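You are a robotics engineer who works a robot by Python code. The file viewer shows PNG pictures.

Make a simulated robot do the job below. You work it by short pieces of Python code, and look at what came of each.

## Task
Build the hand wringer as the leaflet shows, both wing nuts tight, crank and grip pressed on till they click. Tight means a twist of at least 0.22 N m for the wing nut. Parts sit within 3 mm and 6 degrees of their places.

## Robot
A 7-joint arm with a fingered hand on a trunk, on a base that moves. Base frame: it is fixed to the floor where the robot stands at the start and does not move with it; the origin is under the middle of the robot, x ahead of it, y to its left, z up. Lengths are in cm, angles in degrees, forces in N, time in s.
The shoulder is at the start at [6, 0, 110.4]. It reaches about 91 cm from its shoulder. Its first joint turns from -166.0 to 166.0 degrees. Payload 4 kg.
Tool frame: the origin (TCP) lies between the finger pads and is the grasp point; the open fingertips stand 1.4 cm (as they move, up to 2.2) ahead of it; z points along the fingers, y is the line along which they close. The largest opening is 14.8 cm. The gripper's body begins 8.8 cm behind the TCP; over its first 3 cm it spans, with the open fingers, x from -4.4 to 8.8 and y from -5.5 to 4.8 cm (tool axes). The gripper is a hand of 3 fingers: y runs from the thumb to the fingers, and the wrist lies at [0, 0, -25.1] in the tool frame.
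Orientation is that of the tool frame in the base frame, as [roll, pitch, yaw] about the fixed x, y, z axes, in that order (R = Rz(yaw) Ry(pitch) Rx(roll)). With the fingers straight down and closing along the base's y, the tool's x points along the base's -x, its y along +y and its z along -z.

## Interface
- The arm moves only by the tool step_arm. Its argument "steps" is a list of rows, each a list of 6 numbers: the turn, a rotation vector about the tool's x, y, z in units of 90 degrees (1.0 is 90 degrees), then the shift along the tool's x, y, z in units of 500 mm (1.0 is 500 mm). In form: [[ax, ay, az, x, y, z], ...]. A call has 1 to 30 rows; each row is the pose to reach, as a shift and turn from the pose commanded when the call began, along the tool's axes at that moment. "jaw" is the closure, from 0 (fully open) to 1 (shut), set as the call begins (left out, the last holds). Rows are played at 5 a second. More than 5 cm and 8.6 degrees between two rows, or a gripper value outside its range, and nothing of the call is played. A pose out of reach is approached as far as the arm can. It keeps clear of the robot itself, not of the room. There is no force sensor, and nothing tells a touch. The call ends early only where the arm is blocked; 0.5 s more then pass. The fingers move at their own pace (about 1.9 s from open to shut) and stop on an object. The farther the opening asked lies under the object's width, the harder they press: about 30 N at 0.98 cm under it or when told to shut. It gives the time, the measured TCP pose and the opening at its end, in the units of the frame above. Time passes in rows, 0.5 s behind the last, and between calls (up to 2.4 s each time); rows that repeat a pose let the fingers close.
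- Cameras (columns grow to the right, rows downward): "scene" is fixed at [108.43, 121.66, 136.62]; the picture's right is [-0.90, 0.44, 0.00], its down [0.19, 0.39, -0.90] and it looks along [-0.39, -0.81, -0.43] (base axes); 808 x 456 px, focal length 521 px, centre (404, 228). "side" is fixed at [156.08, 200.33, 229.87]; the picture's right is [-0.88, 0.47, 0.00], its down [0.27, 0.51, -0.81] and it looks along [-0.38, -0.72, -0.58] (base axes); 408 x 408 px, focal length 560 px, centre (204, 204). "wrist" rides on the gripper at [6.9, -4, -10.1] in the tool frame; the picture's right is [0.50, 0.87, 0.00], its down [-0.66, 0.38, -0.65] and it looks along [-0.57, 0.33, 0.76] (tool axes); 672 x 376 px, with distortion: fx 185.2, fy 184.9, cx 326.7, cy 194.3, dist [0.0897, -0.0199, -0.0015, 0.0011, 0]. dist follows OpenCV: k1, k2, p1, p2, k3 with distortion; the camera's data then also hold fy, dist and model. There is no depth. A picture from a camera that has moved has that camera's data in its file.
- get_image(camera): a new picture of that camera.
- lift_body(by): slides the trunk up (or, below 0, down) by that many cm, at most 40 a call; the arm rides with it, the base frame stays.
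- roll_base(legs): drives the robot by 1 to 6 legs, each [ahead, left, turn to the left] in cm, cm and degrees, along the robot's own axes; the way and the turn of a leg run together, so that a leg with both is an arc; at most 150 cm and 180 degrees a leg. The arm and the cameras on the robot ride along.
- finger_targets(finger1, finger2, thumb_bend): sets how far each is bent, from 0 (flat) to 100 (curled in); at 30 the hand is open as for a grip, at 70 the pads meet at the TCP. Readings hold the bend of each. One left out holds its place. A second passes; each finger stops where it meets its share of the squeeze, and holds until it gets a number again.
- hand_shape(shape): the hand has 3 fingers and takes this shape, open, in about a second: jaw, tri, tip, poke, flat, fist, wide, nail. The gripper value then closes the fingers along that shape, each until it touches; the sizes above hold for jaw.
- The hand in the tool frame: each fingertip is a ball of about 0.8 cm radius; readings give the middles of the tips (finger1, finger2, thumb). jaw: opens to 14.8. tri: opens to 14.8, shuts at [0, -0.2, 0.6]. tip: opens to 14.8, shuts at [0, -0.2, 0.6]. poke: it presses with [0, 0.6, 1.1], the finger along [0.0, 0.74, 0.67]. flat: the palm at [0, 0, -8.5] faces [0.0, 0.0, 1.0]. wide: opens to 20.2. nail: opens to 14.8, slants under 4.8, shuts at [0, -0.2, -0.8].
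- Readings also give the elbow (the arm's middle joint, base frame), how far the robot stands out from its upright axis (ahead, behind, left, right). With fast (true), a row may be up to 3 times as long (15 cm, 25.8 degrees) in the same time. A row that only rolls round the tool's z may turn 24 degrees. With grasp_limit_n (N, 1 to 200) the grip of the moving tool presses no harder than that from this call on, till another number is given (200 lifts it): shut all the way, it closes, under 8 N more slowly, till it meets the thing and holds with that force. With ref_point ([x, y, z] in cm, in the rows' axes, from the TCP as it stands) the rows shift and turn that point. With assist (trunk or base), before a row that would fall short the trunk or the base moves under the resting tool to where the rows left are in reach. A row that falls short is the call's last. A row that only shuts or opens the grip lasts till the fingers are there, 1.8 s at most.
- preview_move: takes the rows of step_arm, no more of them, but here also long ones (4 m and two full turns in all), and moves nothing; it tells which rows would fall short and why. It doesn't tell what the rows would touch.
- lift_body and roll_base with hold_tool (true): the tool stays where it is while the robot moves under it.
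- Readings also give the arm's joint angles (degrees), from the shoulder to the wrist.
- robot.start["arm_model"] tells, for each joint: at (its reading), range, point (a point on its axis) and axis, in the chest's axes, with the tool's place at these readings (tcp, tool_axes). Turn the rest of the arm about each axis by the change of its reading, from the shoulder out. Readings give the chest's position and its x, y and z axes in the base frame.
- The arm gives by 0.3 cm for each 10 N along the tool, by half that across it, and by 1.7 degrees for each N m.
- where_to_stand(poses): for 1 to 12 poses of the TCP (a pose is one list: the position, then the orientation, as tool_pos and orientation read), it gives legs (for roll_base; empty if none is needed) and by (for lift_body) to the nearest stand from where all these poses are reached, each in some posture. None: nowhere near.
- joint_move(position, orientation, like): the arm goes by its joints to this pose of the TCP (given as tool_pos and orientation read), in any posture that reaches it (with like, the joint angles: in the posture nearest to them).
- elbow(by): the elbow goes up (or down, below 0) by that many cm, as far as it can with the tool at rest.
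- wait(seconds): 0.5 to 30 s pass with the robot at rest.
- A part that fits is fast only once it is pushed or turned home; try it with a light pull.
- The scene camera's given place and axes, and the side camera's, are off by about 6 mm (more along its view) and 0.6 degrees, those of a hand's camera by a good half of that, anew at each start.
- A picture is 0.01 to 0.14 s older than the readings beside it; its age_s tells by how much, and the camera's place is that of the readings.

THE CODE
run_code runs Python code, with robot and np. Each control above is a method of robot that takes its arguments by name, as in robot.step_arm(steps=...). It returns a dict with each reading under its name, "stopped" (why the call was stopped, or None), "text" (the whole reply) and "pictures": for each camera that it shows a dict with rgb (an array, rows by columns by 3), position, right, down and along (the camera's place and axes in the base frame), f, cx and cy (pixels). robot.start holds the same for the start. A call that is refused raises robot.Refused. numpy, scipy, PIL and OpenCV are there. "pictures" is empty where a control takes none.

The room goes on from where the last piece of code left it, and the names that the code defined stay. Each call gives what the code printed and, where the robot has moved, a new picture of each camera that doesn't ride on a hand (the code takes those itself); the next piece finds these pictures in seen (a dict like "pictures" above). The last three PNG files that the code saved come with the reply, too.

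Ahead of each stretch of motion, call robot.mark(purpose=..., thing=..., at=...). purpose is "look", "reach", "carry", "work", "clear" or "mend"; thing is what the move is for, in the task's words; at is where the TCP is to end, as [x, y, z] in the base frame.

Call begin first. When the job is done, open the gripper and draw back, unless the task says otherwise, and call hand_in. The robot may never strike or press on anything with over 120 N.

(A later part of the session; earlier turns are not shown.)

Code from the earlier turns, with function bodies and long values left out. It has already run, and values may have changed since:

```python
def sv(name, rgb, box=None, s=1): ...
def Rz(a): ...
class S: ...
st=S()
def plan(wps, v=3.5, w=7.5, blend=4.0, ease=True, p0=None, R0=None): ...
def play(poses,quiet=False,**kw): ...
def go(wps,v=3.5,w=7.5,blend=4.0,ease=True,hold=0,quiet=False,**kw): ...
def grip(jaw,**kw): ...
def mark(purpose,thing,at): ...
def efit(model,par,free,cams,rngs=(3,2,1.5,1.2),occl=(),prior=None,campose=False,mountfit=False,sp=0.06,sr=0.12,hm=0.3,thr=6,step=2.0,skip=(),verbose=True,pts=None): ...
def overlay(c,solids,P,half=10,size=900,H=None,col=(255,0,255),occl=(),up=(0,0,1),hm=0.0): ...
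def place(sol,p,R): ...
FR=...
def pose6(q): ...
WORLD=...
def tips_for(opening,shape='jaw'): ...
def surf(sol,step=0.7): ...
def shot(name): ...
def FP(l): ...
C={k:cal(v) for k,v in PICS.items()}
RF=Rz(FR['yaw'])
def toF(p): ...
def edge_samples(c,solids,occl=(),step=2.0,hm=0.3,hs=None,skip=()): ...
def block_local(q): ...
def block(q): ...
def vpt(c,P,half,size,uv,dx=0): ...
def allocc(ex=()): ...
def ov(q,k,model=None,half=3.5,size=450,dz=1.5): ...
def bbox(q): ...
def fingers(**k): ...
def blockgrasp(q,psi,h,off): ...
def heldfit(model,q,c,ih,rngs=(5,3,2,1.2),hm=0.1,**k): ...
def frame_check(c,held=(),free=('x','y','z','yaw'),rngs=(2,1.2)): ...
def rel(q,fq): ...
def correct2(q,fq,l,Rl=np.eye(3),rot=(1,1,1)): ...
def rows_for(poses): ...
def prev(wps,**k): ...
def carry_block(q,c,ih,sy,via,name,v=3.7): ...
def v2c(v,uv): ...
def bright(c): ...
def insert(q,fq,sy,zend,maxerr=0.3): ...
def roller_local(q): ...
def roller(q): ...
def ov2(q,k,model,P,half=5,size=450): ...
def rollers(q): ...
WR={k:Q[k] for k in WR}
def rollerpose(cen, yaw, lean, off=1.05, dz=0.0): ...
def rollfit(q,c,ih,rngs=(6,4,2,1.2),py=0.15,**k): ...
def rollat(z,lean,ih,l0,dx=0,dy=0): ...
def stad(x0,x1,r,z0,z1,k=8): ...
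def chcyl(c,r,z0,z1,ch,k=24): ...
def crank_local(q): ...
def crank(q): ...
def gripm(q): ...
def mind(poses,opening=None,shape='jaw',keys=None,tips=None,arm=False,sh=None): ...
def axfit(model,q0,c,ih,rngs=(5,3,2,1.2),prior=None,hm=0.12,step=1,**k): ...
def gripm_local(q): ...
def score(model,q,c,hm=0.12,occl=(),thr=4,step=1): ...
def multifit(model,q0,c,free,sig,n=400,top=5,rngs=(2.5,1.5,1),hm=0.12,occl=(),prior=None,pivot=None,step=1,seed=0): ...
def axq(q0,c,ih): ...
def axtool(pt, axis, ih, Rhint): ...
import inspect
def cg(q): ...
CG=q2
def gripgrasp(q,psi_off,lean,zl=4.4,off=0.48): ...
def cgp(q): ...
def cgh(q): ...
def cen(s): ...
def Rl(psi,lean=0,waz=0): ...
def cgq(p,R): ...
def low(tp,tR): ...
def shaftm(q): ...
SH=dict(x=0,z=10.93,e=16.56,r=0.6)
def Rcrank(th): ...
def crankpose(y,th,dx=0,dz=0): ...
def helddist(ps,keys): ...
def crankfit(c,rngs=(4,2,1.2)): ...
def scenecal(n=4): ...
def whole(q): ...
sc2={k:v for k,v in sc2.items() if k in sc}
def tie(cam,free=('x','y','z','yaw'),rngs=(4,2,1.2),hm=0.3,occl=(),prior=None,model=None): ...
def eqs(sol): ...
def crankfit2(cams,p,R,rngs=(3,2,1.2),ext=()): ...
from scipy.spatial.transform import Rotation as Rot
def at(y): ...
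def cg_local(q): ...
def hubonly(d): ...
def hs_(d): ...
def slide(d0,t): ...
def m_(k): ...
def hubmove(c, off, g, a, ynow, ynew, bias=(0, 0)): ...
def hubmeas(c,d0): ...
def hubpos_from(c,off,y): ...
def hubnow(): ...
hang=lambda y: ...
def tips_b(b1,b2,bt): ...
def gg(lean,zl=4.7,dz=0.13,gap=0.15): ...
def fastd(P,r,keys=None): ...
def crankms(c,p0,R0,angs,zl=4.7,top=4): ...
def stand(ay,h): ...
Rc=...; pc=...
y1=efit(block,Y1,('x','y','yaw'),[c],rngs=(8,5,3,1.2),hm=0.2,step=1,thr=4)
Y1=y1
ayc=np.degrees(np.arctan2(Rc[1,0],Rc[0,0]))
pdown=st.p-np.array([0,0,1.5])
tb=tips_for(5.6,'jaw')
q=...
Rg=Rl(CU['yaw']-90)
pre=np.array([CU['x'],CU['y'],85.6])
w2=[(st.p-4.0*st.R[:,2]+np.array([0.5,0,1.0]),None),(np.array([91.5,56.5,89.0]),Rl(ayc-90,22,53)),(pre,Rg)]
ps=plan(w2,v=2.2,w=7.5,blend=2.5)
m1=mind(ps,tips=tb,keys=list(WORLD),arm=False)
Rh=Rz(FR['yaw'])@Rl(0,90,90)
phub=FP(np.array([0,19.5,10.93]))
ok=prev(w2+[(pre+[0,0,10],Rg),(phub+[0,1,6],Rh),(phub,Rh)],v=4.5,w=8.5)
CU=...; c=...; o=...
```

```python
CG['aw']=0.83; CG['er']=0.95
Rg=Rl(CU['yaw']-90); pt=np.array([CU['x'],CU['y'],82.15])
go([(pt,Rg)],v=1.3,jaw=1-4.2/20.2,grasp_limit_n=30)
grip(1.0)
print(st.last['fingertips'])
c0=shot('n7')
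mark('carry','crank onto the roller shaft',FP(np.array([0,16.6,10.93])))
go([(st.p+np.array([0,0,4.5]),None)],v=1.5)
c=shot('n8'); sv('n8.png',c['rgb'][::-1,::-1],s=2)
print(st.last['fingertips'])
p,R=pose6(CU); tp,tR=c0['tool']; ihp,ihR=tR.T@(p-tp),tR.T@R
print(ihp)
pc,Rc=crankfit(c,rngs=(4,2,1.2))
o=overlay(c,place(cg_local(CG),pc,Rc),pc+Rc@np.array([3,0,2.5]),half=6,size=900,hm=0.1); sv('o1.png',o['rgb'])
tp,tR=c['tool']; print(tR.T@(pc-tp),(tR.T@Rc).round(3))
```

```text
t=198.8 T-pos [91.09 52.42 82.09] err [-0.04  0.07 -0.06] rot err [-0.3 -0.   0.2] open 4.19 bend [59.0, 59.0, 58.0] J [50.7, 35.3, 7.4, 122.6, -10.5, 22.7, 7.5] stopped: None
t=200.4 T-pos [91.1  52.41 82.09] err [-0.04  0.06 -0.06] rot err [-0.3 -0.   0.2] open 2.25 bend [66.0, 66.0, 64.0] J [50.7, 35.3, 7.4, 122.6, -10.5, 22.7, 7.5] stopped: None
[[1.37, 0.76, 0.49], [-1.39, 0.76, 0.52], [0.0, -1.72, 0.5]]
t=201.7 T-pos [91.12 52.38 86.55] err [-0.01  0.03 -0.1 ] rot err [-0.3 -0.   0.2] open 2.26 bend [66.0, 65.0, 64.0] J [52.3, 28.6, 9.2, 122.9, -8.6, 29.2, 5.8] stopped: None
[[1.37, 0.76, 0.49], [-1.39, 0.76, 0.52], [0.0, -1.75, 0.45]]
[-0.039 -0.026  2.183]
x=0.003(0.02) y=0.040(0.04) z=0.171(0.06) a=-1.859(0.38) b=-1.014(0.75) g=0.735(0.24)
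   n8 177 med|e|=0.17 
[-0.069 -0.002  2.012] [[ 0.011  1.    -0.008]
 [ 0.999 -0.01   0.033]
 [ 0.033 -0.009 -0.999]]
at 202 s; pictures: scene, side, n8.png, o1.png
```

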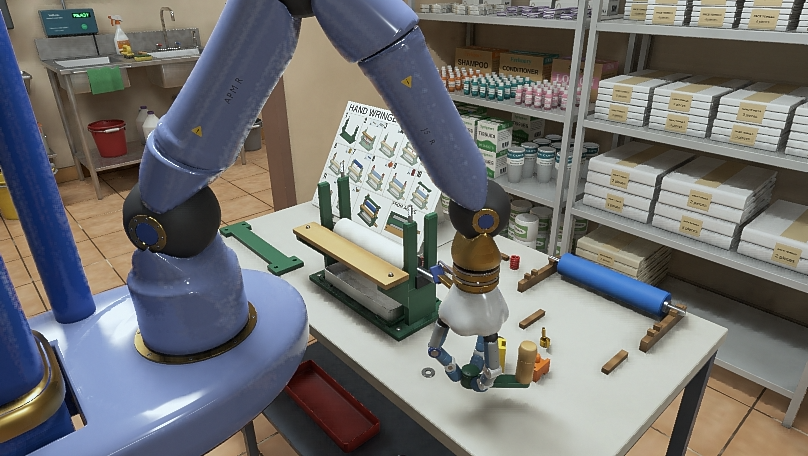

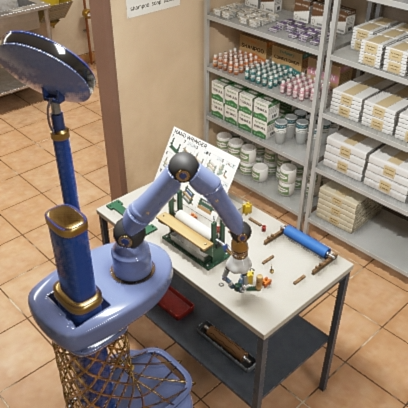

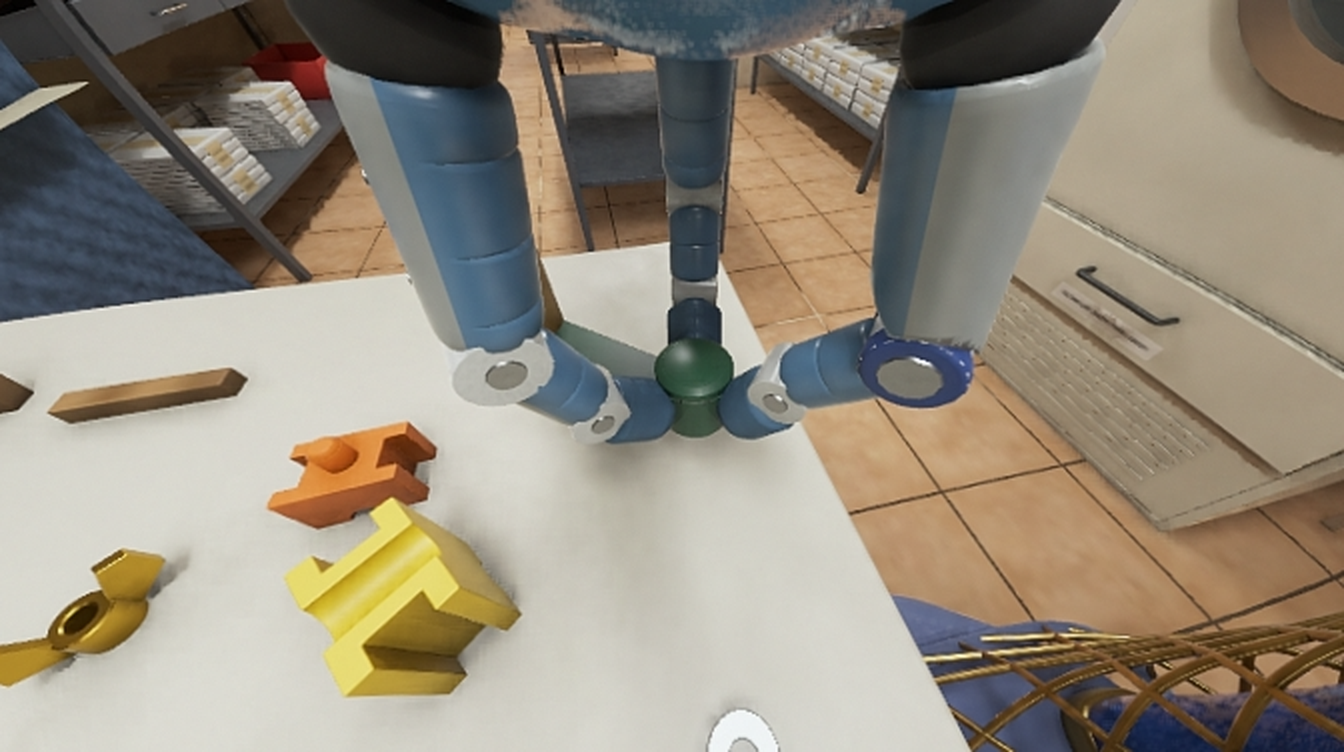

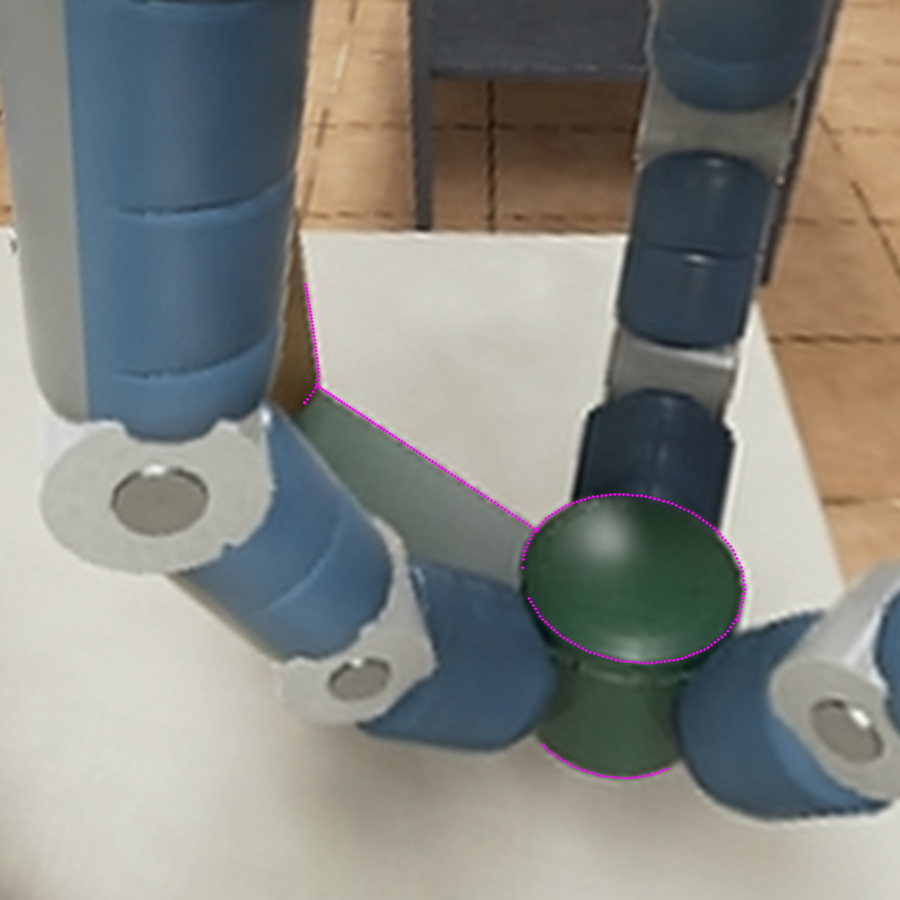

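```python
ihp=np.array([-0.05,-0.01,2.08]); ihR=Rot.from_matrix([tR.T@Rc,C['n7']['tool'][1].T@pose6(CU)[1]]).mean().as_matrix()
held=surf(place(cg_local(CG),ihp,ihR),0.6)
WORLD.pop('crank',None); KB=list(WORLD)
p2,R2=crankpose(17.6,90); p3_,R3_=crankpose(14.0,90)
wps=[(np.array([89.5,48,94.5]),Rl(30,30,100)),(p2+np.array([1.5,1.0,4.5]),Rz(FR['yaw'])@Rl(3,82,92)),(p2,R2)]
ps=plan(wps,v=2.4,w=7.5,blend=3)
tb=np.array(st.last['fingertips'])
m1=mind(ps,tips=tb,keys=KB,arm=False); m2=helddist(ps[:-2],KB); m3=mind([(p3_,R3_)],tips=tb,keys=KB,arm=False)
print(len(ps),m1,m2,m3,helddist(ps[-1:],[k for k in KB if k!='in_white']))
if m1[0]>0.8 and m2[0]>0.8 and prev(wps+[(p3_,R3_)],v=3,w=8.4,blend=3):
    go(wps,v=2.4,w=7.5,blend=3)
    c=shot('n9'); sv('n9.png',c['rgb'][::-1,::-1],s=2)
    pc,Rc=crankfit(c); print(toF(pc),RF.T@Rc[:,2])
    o=overlay(c,place(cg_local(CG),pc,Rc)+shaftm(dict(SH,ch=0.16))+WORLD['frame'],FP(np.array([0,16,10.93])),half=6,size=900,hm=0.1); sv('o1.png',o['rgb'])
```

```text
16 (1.8, 'in_white', 'f2distal') (0.89, 'yel1', 13) (0.08, 'in_white', 'f2distal') (1.88, 'yel1', 0)
every row is in reach
t=205.4 T-pos [82.13 39.56 91.  ] err [-0.01 -0.13  0.02] rot err [0.2 0.3 0.3] open 2.28 bend [67.0, 65.0, 64.0] J [57.7, 74.3, 17.8, 75.4, 35.2, 104.7, 31.5] stopped: None
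x=0.119(0.06) y=0.006(0.07) z=-0.070(0.04) a=-0.733(0.55) b=1.433(0.37) g=-2.031(0.87)
   n9 148 med|e|=0.23 
[ 0.018 17.584 10.886] [ 0.03  1.   -0.01]
at 205 s; pictures: scene, side, n9.png, o1.png
```

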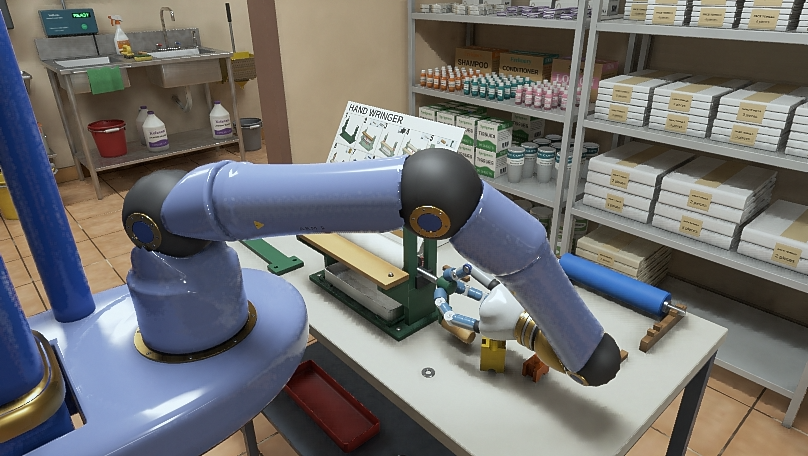

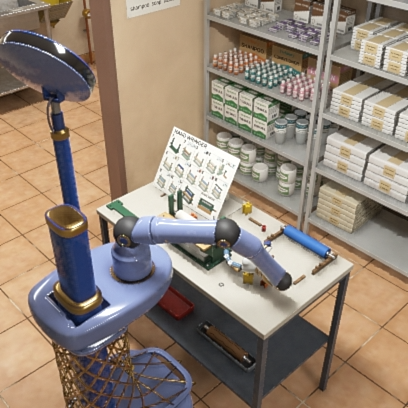

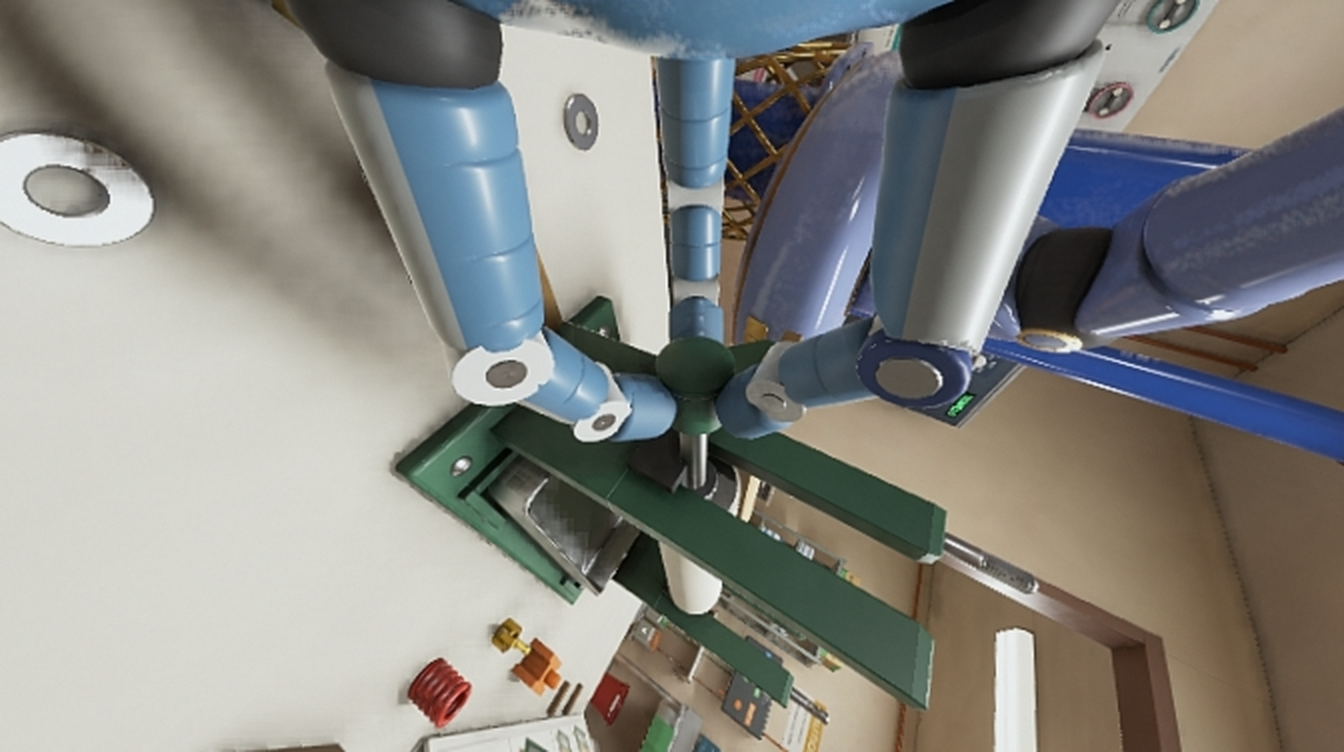

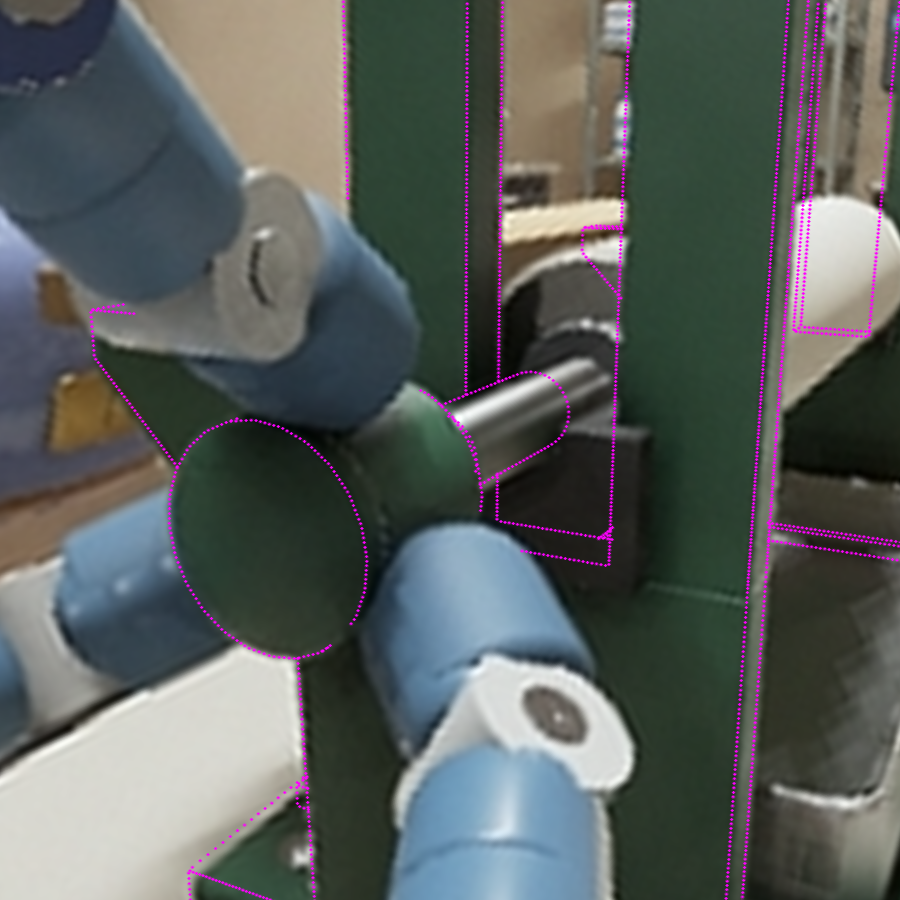

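```python
c2=tie(c,occl=eqs(place(cg_local(CG),pc,Rc)))
tp,tR=c2['tool']; print('tied',toF(tp+tR@ihp),'untied',toF(c['tool'][0]+c['tool'][1]@ihp))
ptied=toF(tp+tR@ihp); pfit=toF(pc+(c2['position']-c['position']))
h=(ptied+pfit)/2; print(h)
mark('work','crank, press it onto the shaft',FP(np.array([0,16.5,10.93])))
d=np.array([-h[0],0,10.93-h[2]]); d=np.clip(d,-0.15,0.15)
base=st.p+RF@d; y0=h[1]
def hubto(y): return (base+RF[:,1]*(y-y0),st.R)
play([hubto(y) for y in (17.2,16.8,16.5,16.2,15.9,15.6)])
def hubread(name):
    c=shot(name); tp,tR=c['tool']; print(name,'hub',toF(tp+tR@ihp).round(2),'cmd',toF(st.p+st.R@ihp).round(2),st.last['fingertips']); return c
c=hubread('n10')
o=overlay(c,place(cg_local(CG),c['tool'][0]+c['tool'][1]@ihp,c['tool'][1]@ihR)+shaftm(dict(SH,ch=0.16)),FP(np.array([0,15,10.93])),half=4,size=800,hm=0.1); sv('o1.png',o['rgb'])
```

```text
x=82.312(0.01) y=20.126(0.01) z=79.918(0.01) yaw=0.575(0.02)
   n9 1711 med|e|=0.26 
tied [-0.017 17.469 11.068] untied [-0.101 17.579 10.956]
[ 0.035 17.467 11.033]
t=207.0 T-pos [82.15 37.87 90.82] err [ 0.02  0.04 -0.06] rot err [0.3 0.3 0.3] open 2.29 bend [67.0, 65.0, 64.0] J [57.1, 73.2, 18.1, 79.4, 35.6, 101.8, 30.2] stopped: None
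n10 hub [-0.05 15.82 10.76] cmd [-0.03 15.73 10.83] [[1.38, 0.78, 0.35], [-1.55, 0.83, 0.49], [0.0, -1.75, 0.45]]
at 207 s; pictures: scene, side, o1.png
```

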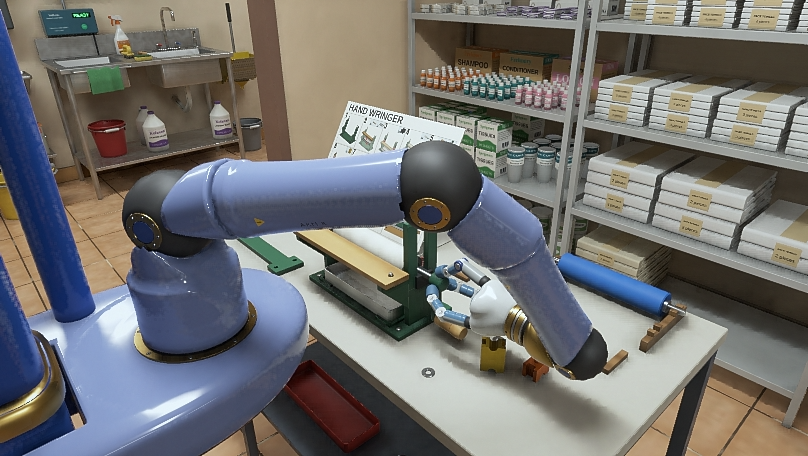

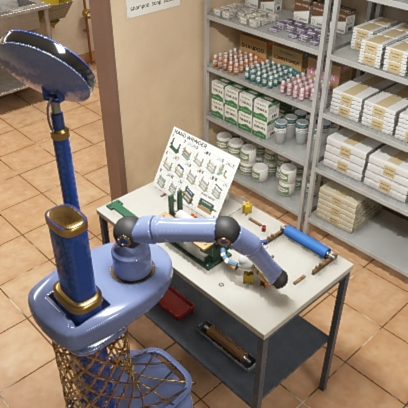

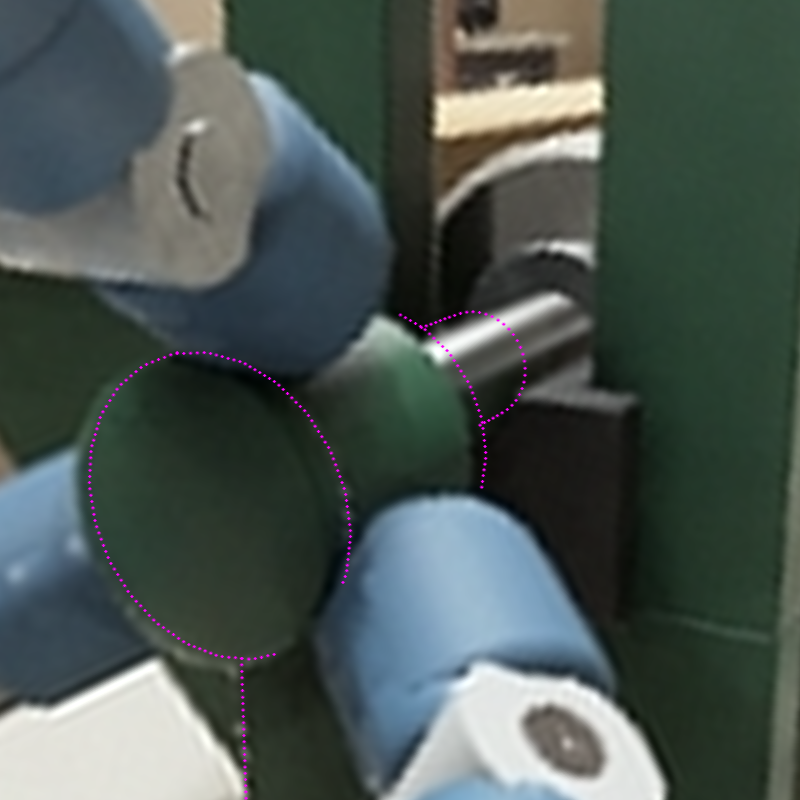

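```python
print(WR)
def hubroll(c,name='o1.png'):
    pc,Rc=crankfit(c)
    c2=tie(c,occl=eqs(place(cg_local(CG),pc,Rc)))
    pc2=pc+(c2['position']-c['position'])
    rm=lambda d:[s+RF@np.array([d['x'],d['y'],d['z']]) for s in WORLD['in_white']]
    d=efit(rm,dict(x=0.,y=0.,z=0.),('y',),[c2],rngs=(3,2,1.2),hm=0.2,step=1,thr=5,occl=eqs(WORLD['frame']+WORLD['in_kR']+WORLD['board']+place(cg_local(CG),pc2,Rc)))
    print('hub',toF(pc2).round(2),'axis',(RF.T@Rc[:,2]).round(3),'roller dy',round(d['y'],2))
    o=overlay(c2,place(cg_local(CG),pc2,Rc)+rm(d)+WORLD['frame']+WORLD['in_kR'],FP(np.array([0,13,10.93])),half=6,size=900,hm=0.1); sv(name,o['rgb'])
hubroll(C['n9'],'o2.png'); hubroll(c)
s3=dict(sc2,rgb=scenecal(3)['rgb']); s3.pop('_sm',None)
o=overlay(s3,place(cg_local(CG),FP(np.array([0,15.9,10.93])),Rcrank(90))+WORLD['in_white'],FP(np.array([0,15,10.])),half=6,size=800,hm=0.); sv('o3.png',o['rgb'])
```

```text
{'x': np.float64(57.154363562974716), 'y': np.float64(50.87295650579894), 'z': np.float64(82.84320230872734), 'yaw': np.float64(0.6169112824288279), 'r': 2.4, 'b': np.float64(10.672351320138194), 'cb': 11.15, 'cr': np.float64(1.1688865438993303), 'sr': 0.6, 's0': np.float64(14.061529396623692), 's1': np.float64(16.563757204576433)}
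x=0.119(0.06) y=0.006(0.07) z=-0.070(0.04) a=-0.733(0.55) b=1.433(0.37) g=-2.031(0.87)
   n9 148 med|e|=0.23 
x=82.312(0.01) y=20.126(0.01) z=79.918(0.01) yaw=0.575(0.02)
   n9 1711 med|e|=0.26 
y=0.286(0.09)
   n9 137 med|e|=0.28 
hub [ 0.09 17.46 11.  ] axis [ 0.03  1.   -0.01] roller dy 0.29
x=0.043(0.07) y=0.088(0.08) z=-0.066(0.04) a=-0.180(0.66) b=1.150(0.46) g=-1.830(0.97)
   n10 149 med|e|=0.22 
x=82.325(0.01) y=20.142(0.01) z=79.905(0.01) yaw=0.637(0.02)
   n10 1941 med|e|=0.32 
y=0.261(0.07)
   n10 146 med|e|=0.24 
hub [ 0.08 15.78 10.82] axis [0.026 1.    0.002] roller dy 0.26
at 207 s; pictures: o2.png, o1.png, o3.png
```

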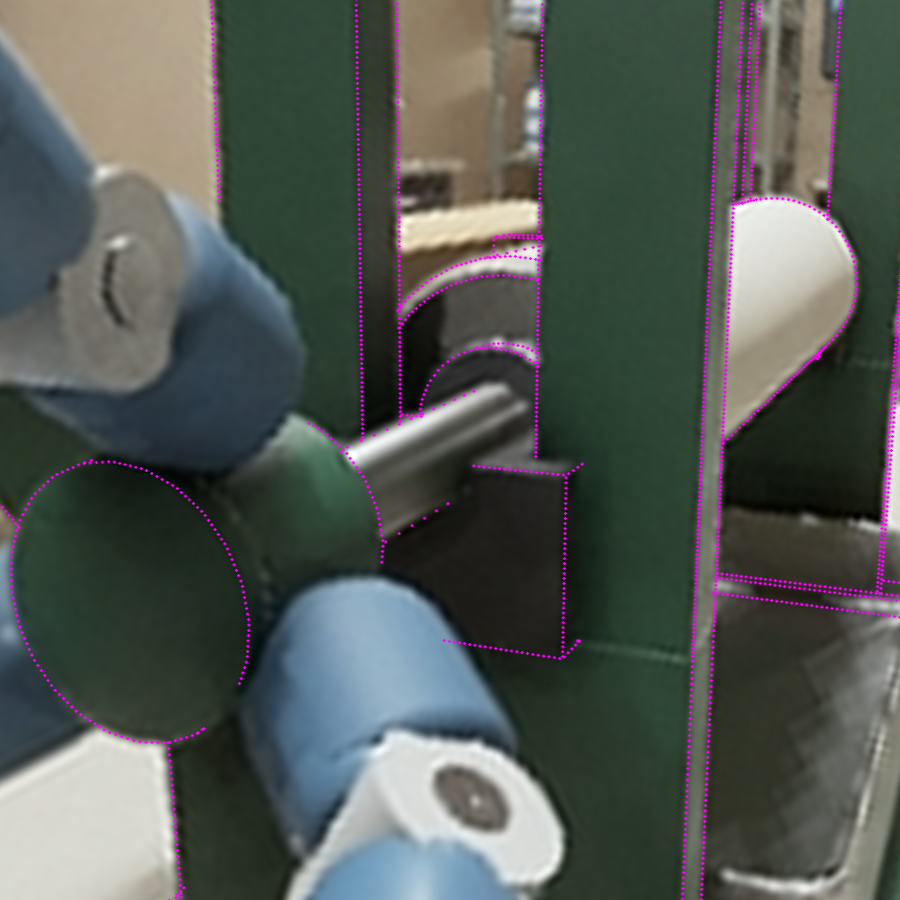

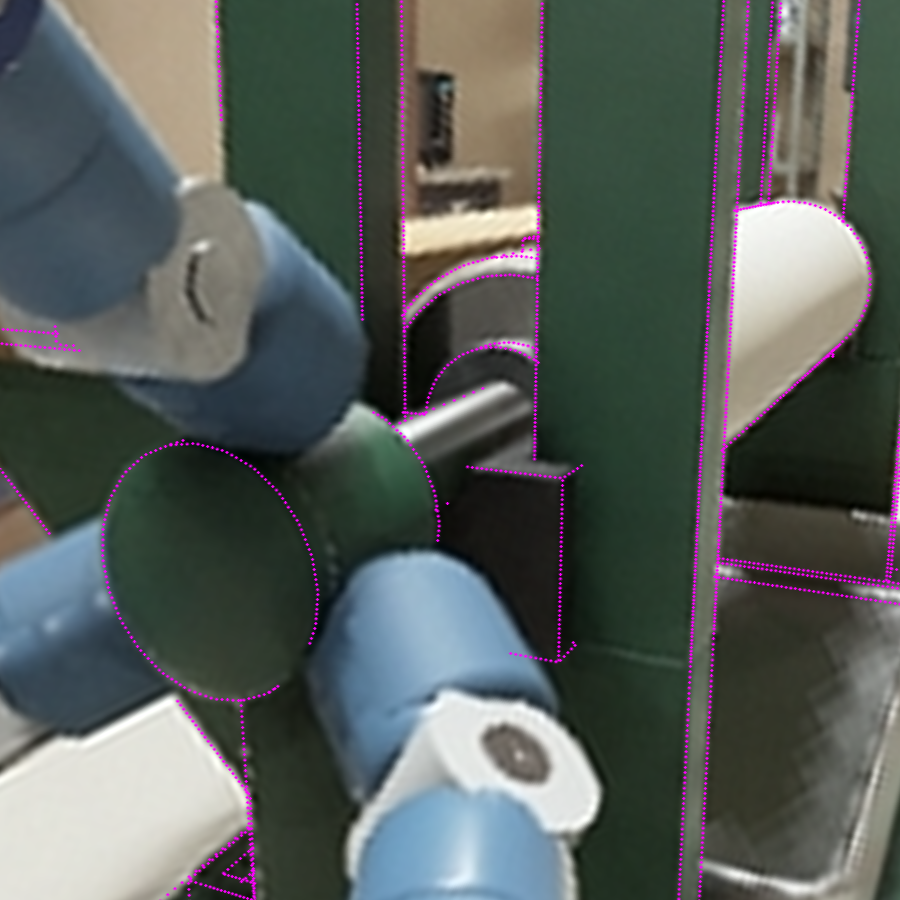

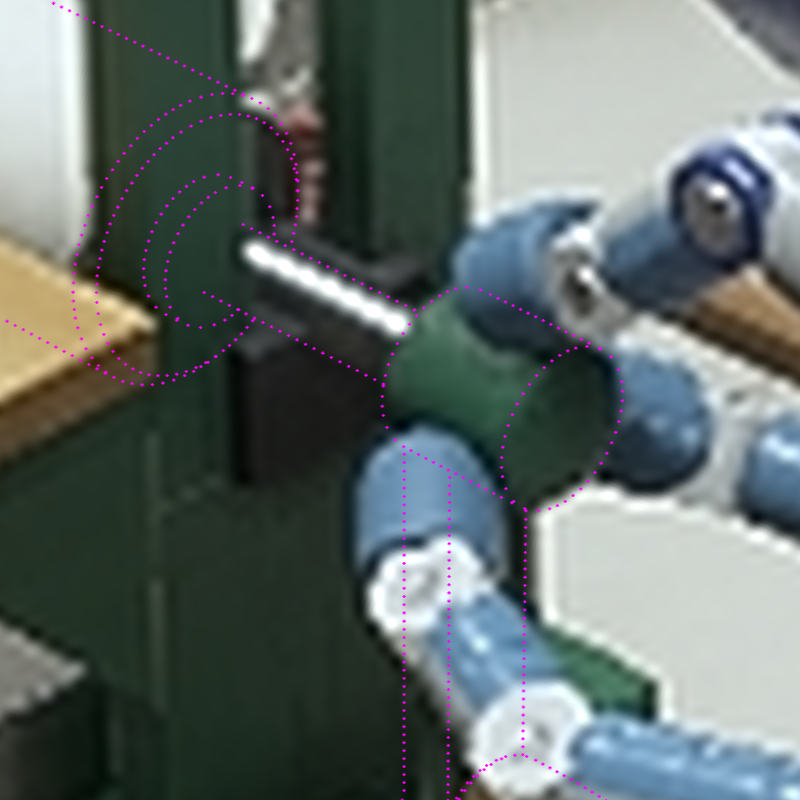

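```python
base=base+np.array([0,0,0.09])
play([hubto(y) for y in (15.3,15.0,14.7,14.4)])
c=hubread('n11'); hubroll(c,'o1.png')
play([hubto(y) for y in (14.2,14.0,13.8)])
c=hubread('n12'); hubroll(c,'o2.png')
```

```text
t=208.1 T-pos [82.22 36.66 91.05] err [0.08 0.03 0.08] rot err [0.3 0.3 0.3] open 2.29 bend [67.0, 65.0, 64.0] J [56.8, 72.2, 18.4, 82.0, 36.0, 100.0, 29.6] stopped: None
n11 hub [ 0.03 14.62 10.96] cmd [-0.03 14.53 10.92] [[1.38, 0.78, 0.35], [-1.58, 0.9, 0.5], [0.0, -1.75, 0.45]]
x=0.069(0.07) y=0.135(0.08) z=-0.073(0.04) a=-0.281(0.76) b=0.917(0.42) g=1.131(1.32)
   n11 145 med|e|=0.31 
x=82.386(0.01) y=20.102(0.01) z=79.992(0.01) yaw=0.666(0.02)
   n11 2010 med|e|=0.34 
y=0.222(0.07)
   n11 146 med|e|=0.25 
hub [ 0.14 14.67 10.93] axis [-0.027  1.     0.002] roller dy 0.22
t=208.9 T-pos [82.21 36.48 90.78] err [ 0.06  0.45 -0.19] rot err [0.3 0.3 0.3] open 2.25 bend [67.0, 65.0, 64.0] J [56.7, 72.0, 18.4, 82.7, 36.1, 99.4, 29.3] stopped: None
n12 hub [ 0.03 14.41 10.71] cmd [-0.03 13.93 10.92] [[1.38, 0.78, 0.35], [-1.5, 0.82, 0.47], [0.0, -1.75, 0.45]]
x=0.069(0.07) y=0.155(0.07) z=-0.060(0.04) a=-0.228(0.70) b=0.840(0.41) g=1.177(1.26)
   n12 152 med|e|=0.35 
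x=82.358(0.01) y=20.193(0.01) z=79.808(0.01) yaw=0.636(0.02)
   n12 2005 med|e|=0.35 
y=0.034(0.08)
   n12 146 med|e|=0.26 
hub [ 0.16 14.39 10.87] axis [-0.027  1.     0.003] roller dy 0.03
at 209 s; pictures: scene, side, o1.png, o2.png
```

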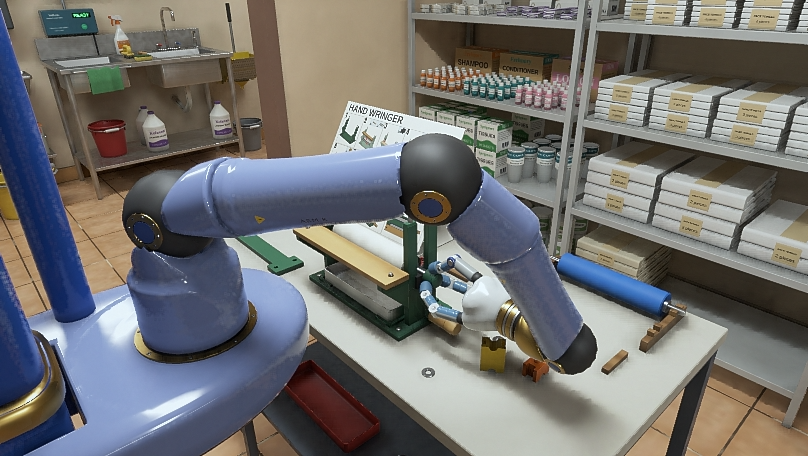

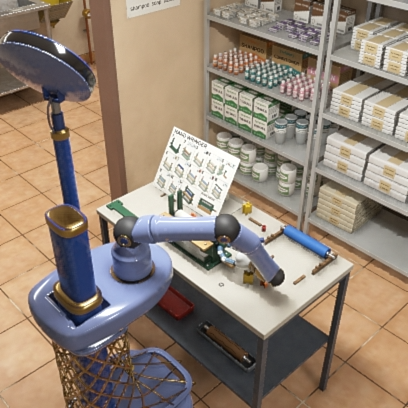

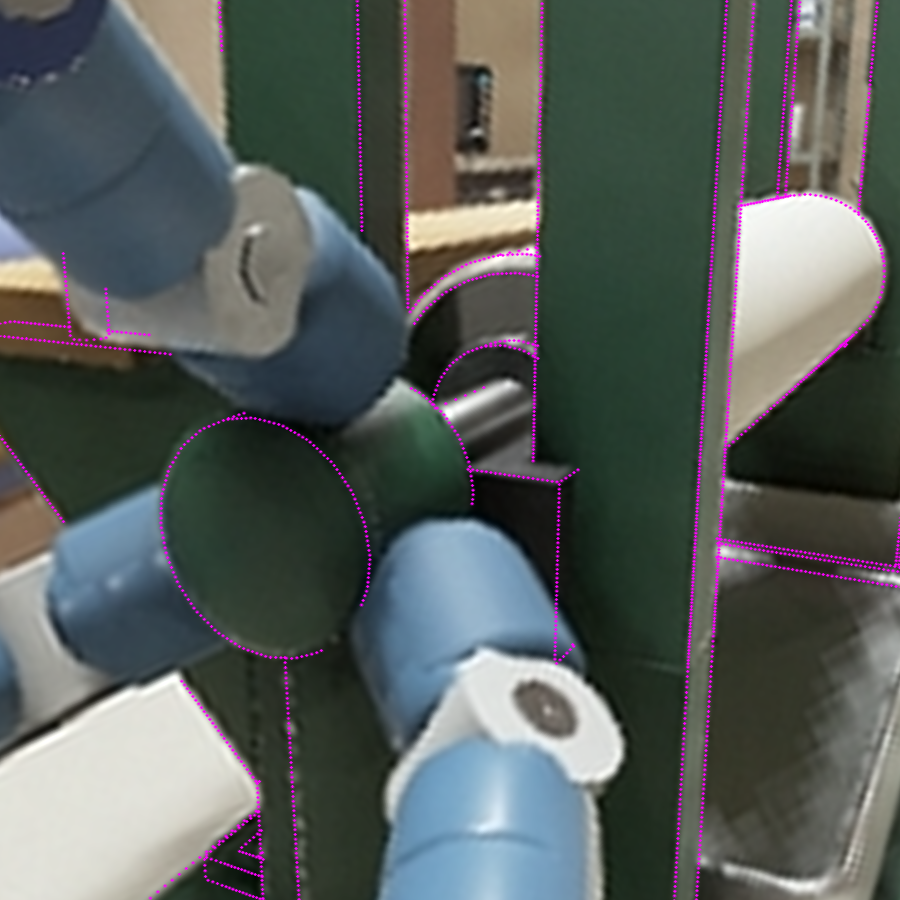

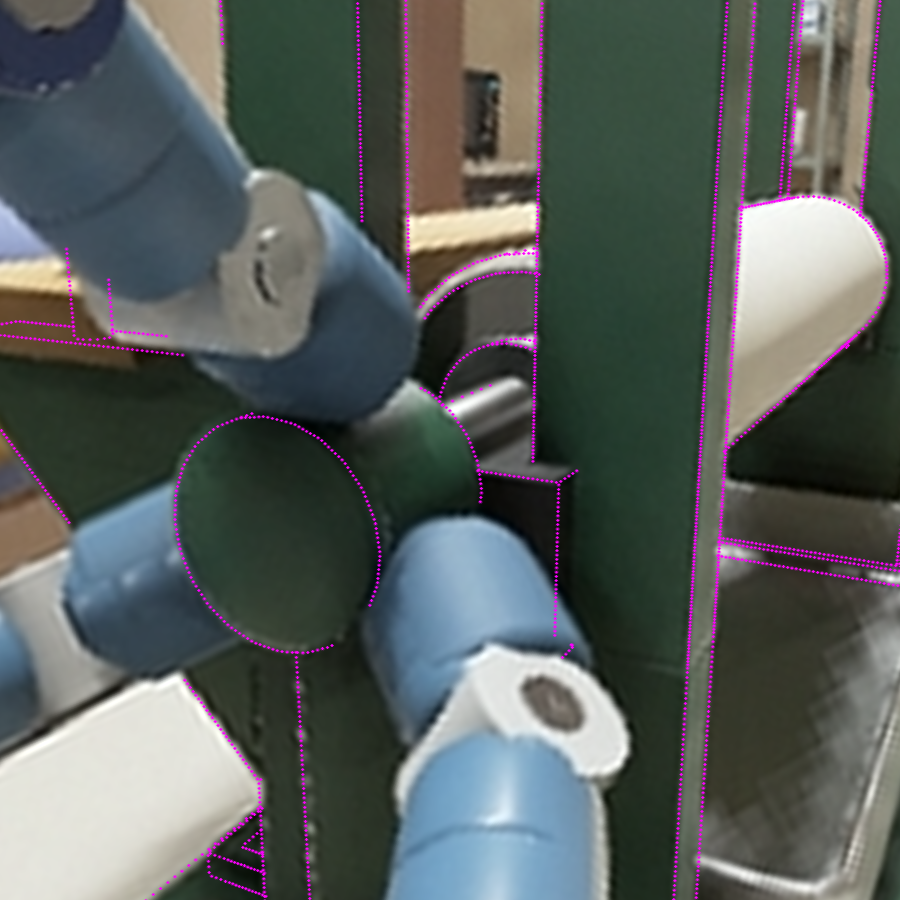

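```python
play([hubto(y) for y in (13.65,13.5,13.35,13.25)])
c=hubread('n13'); hubroll(c,'o1.png')
```

```text
t=209.9 T-pos [82.32 36.28 90.97] err [0.16 0.8  0.  ] rot err [ 0.  -0.1  0.2] open 2.3 bend [67.0, 65.0, 64.0] J [56.6, 71.9, 18.4, 83.1, 36.4, 99.3, 29.5] stopped: None
n13 hub [ 0.06 14.24 10.86] cmd [-0.03 13.38 10.92] [[1.38, 0.78, 0.35], [-1.6, 0.9, 0.54], [-0.03, -1.61, 0.37]]
x=0.066(0.07) y=0.229(0.07) z=-0.098(0.04) a=0.053(0.67) b=1.370(0.41) g=0.324(1.32)
   n13 147 med|e|=0.25 
x=82.379(0.01) y=20.125(0.01) z=79.960(0.01) yaw=0.633(0.02)
   n13 2004 med|e|=0.36 
y=0.023(0.07)
   n13 147 med|e|=0.28 
hub [ 0.16 14.35 10.83] axis [-0.009  1.     0.001] roller dy 0.02
at 210 s; pictures: scene, side, o1.png
```

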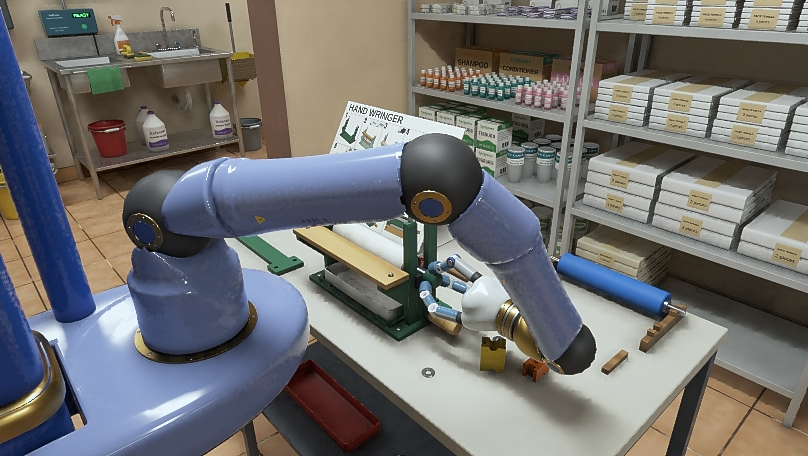

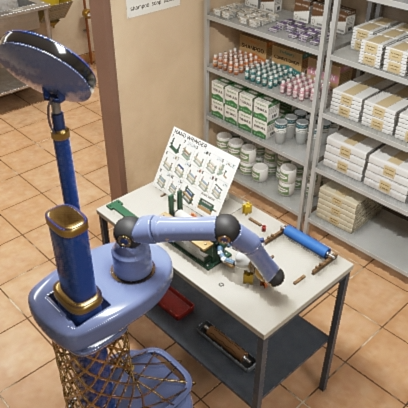

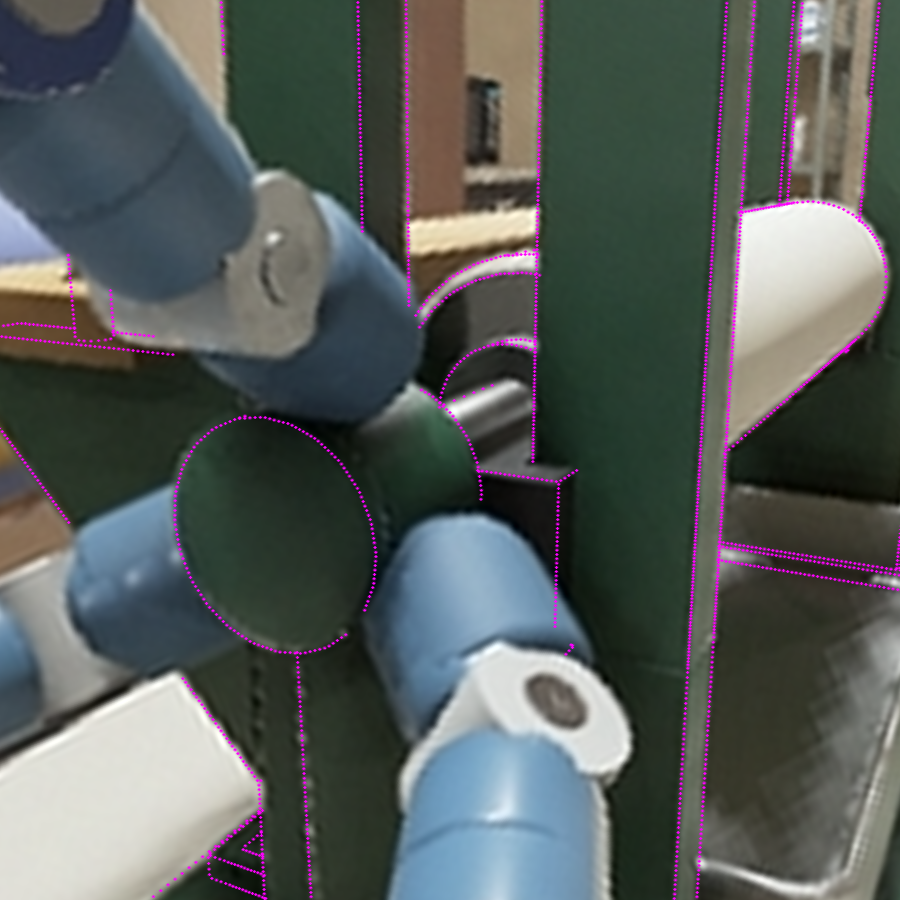

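```python
mark('work','crank, light pull to check the click',st.p+RF[:,1]*1.2)
play([hubto(y) for y in (13.8,14.3,14.6,14.85,15.05)])
c=hubread('n14'); hubroll(c,'o1.png')
```

```text
t=211.1 T-pos [82.23 36.84 90.96] err [ 0.09 -0.44 -0.01] rot err [-0.2 -0.1  0.4] open 2.23 bend [66.0, 65.0, 64.0] J [56.8, 72.6, 18.1, 81.2, 36.1, 100.7, 30.0] stopped: None
n14 hub [ 0.05 14.75 10.91] cmd [-0.03 15.18 10.92] [[1.31, 0.95, 0.52], [-1.6, 0.9, 0.54], [-0.01, -1.6, 0.5]]
x=0.066(0.08) y=0.106(0.08) z=-0.078(0.05) a=0.167(0.76) b=1.276(0.42) g=0.942(1.40)
   n14 138 med|e|=0.24 
x=82.408(0.01) y=20.072(0.01) z=80.003(0.01) yaw=0.634(0.02)
   n14 1965 med|e|=0.34 
y=0.410(0.06)
   n14 150 med|e|=0.33 
hub [ 0.12 14.8  10.86] axis [-0.023  1.     0.002] roller dy 0.41
at 211 s; pictures: scene, side, o1.png
```

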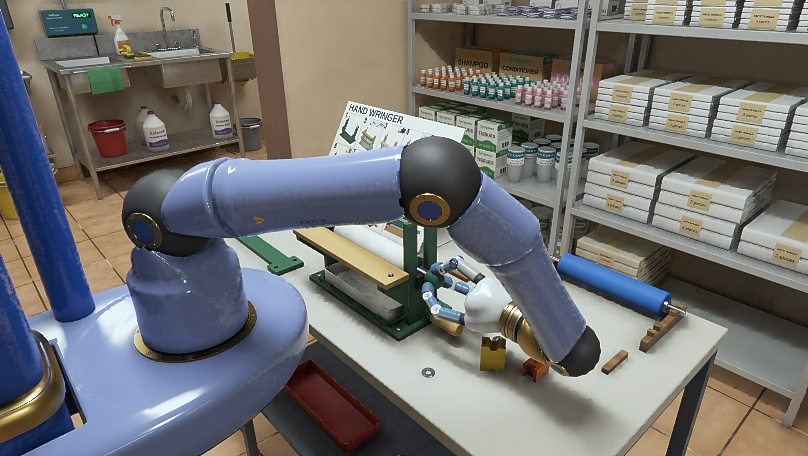

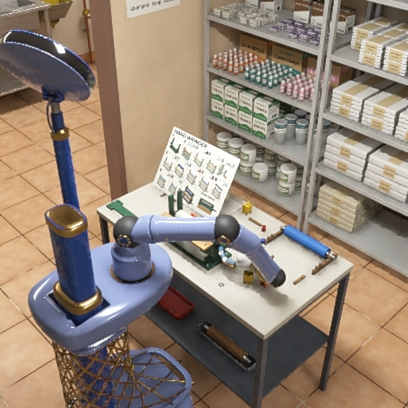

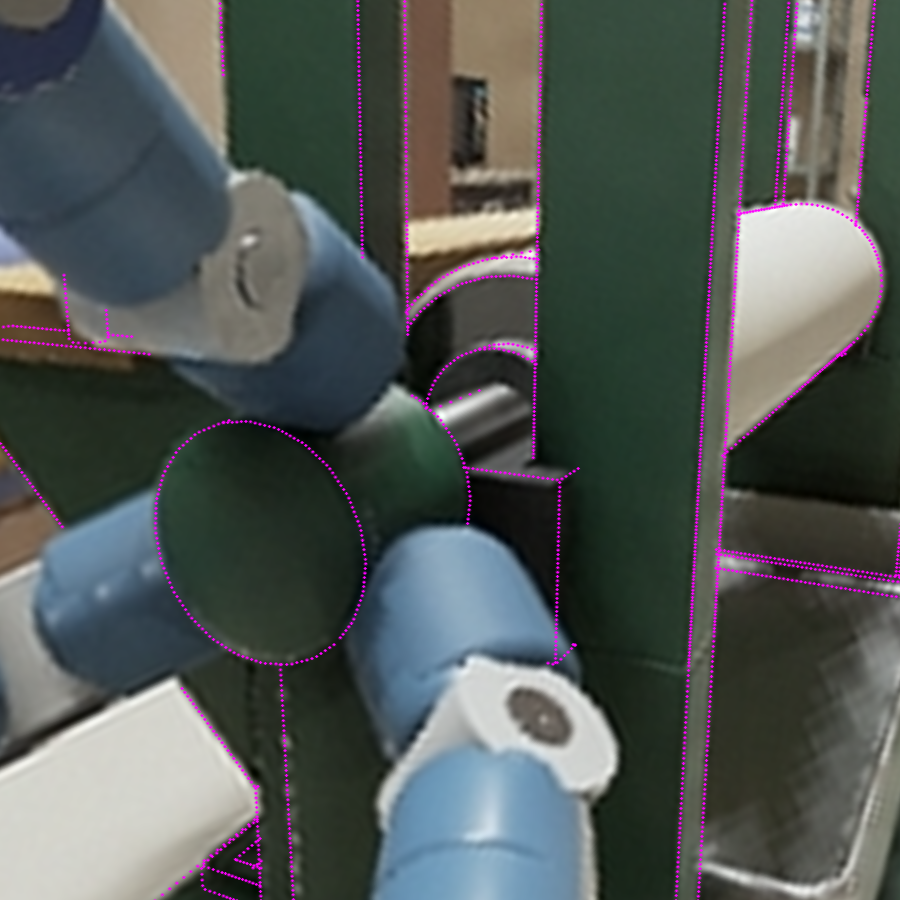

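```python
WORLD['in_crank']=place(cg_local(CG),FP(np.array([0,14.55,10.93])),Rcrank(90))
import dis, io
def src(f):
    try: return inspect.getsource(f)
    except Exception as e:
        s=io.StringIO(); dis.dis(f,file=s)
        return ' '.join(l.split('(',1)[1].rstrip(')') for l in s.getvalue().splitlines() if '(' in l and ('LOAD' in l or 'STORE' in l or 'BINARY' in l or 'COMPARE' in l))
for f in (blockgrasp,carry_block,insert,heldfit,correct2,rel,frame_check,block_local): print(f.__name__,':',src(f),'\n')
print(blockgrasp(Y1,Y1['yaw']-180,4.1,1.45))
```

```text
blockgrasp : def blockgrasp(q,psi,h,off):
    R=Rdown(psi); return np.array([q['x'],q['y'],q['z']+h+0.6])+R[:,1]*off,R
 

carry_block : def carry_block(q,c,ih,sy,via,name,v=3.7):
    held=surf(to_tool(bbox(q),*c['tool']),0.8)
    Rl=RF if (pose6(q)[1][:,0]@RF[:,0])>0 else RF@Rz(180)
    tp,tR=toolfor(FP([0,sy*12.5,24.6]),Rl,ih)
    wp=[(p,R if R is not None else tR) for p,R in via]+[(tp+[0,0,2.2],tR),(tp,tR)]
    ps=plan(wp,v=v,blend=5); check(ps,held=held,lim=1.5)
    if not prev(wp): return
    play(ps); print(st.last['fingertips'])
    c=shot(name); q=heldfit(block,q,c,ih,rngs=(4,3,2,1.2)); ih=inhand(q,c); fq=frame_check(c,block(q)); print(rel(q,fq))
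    sv('a.png',overlay(c,block(q)+frame(fq),FP([0,sy*12.5,24]),6,900)['rgb'])
    return q,c,ih,fq
 

insert : def insert(q,fq,sy,zend,maxerr=0.3):
    Rl=np.eye(3) if (pose6(q)[1][:,0]@RF[:,0])>0 else Rz(180)
    tp,tR=correct2(q,fq,[0,sy*12.5,21.8],Rl)
    go([(tp+[0,0,1.7],tR),(tp,tR),(tp+[0,0,-2.0],tR)],v=0.8,blend=0,ease=False); print(st.last['fingertips'])
    if meas()[0][2]-st.p[2]>maxerr or st.last['stopped']: print('RESISTANCE'); return False
    e=meas()[0]-st.p
    go([([tp[0],tp[1],zend(tp[2]-21.8)],None)],v=1.3); print(st.last['fingertips'])
    return True
 

heldfit : def heldfit(model,q,c,ih,rngs=(5,3,2,1.2),hm=0.1,**k):
    q=q_from(*objat(*c['tool'],ih),q)
    return grabfit(model,q,[c],rngs=rngs,step=1,thr=3,hm=hm,**k)
 

correct2 : def correct2(q,fq,l,Rl=np.eye(3),rot=(1,1,1)):
    Rf=Rz(fq['yaw']); return correct(q,np.array([fq['x'],fq['y'],fq['z']])+Rf@np.array(l,float),Rf@Rl,rot)
 

rel : def rel(q,fq):
    p,R=pose6(q); Rf=Rz(fq['yaw']); e=Rot.from_matrix(Rf.T@R).as_euler('xyz',degrees=True)
    return Rf.T@(p-[fq['x'],fq['y'],fq['z']]),e
 

frame_check : def frame_check(c,held=(),free=('x','y','z','yaw'),rngs=(2,1.2)):
    oc=[hull(V)[0] for V in list(held)]+trocc+[hull(V)[0] for k in WORLD if k.startswith('in_') or k=='board' for V in WORLD[k]]
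    d=dict(c); d['skip']=railidx
    return efit(frame,FR,list(free),[d],rngs=rngs,occl=oc,prior=dict(x=.12,y=.12,z=.1,yaw=.2),step=1.5)
 

block_local : def block_local(q):
    L,W,cw,wl,H,g=[q[k] for k in ('L','W','cw','wl','H','g')]; s=[]
    for sx in (-1,1):
        s.append(box(sx*g,sx*wl,-W,W,0,H))
        for sy in (-1,1): s.append(box(sx*wl,sx*L,sy*cw,sy*W,0,H))
    lo=g*.75 if q['kind'] in 'yo' else 0; hi=H-g*.75 if q['kind'] in 'yk' else H
    s.append(box(-g,g,-W,W,lo,hi))
    if q['kind']=='o': s.append(np.r_[cyl((0,0),q['pr'],H,H+q['ph']-.35,k=16),cyl((0,0),q['pr']*.6,H,H+q['ph'],k=16)[16:]])
    return s
 

(array([82.94 , 49.802, 84.7  ]), array([[-0.606,  0.795,  0.   ],
       [ 0.795,  0.606,  0.   ],
       [ 0.   ,  0.   , -1.   ]]))
at 211 s; pictures: none, as the robot has not moved
```

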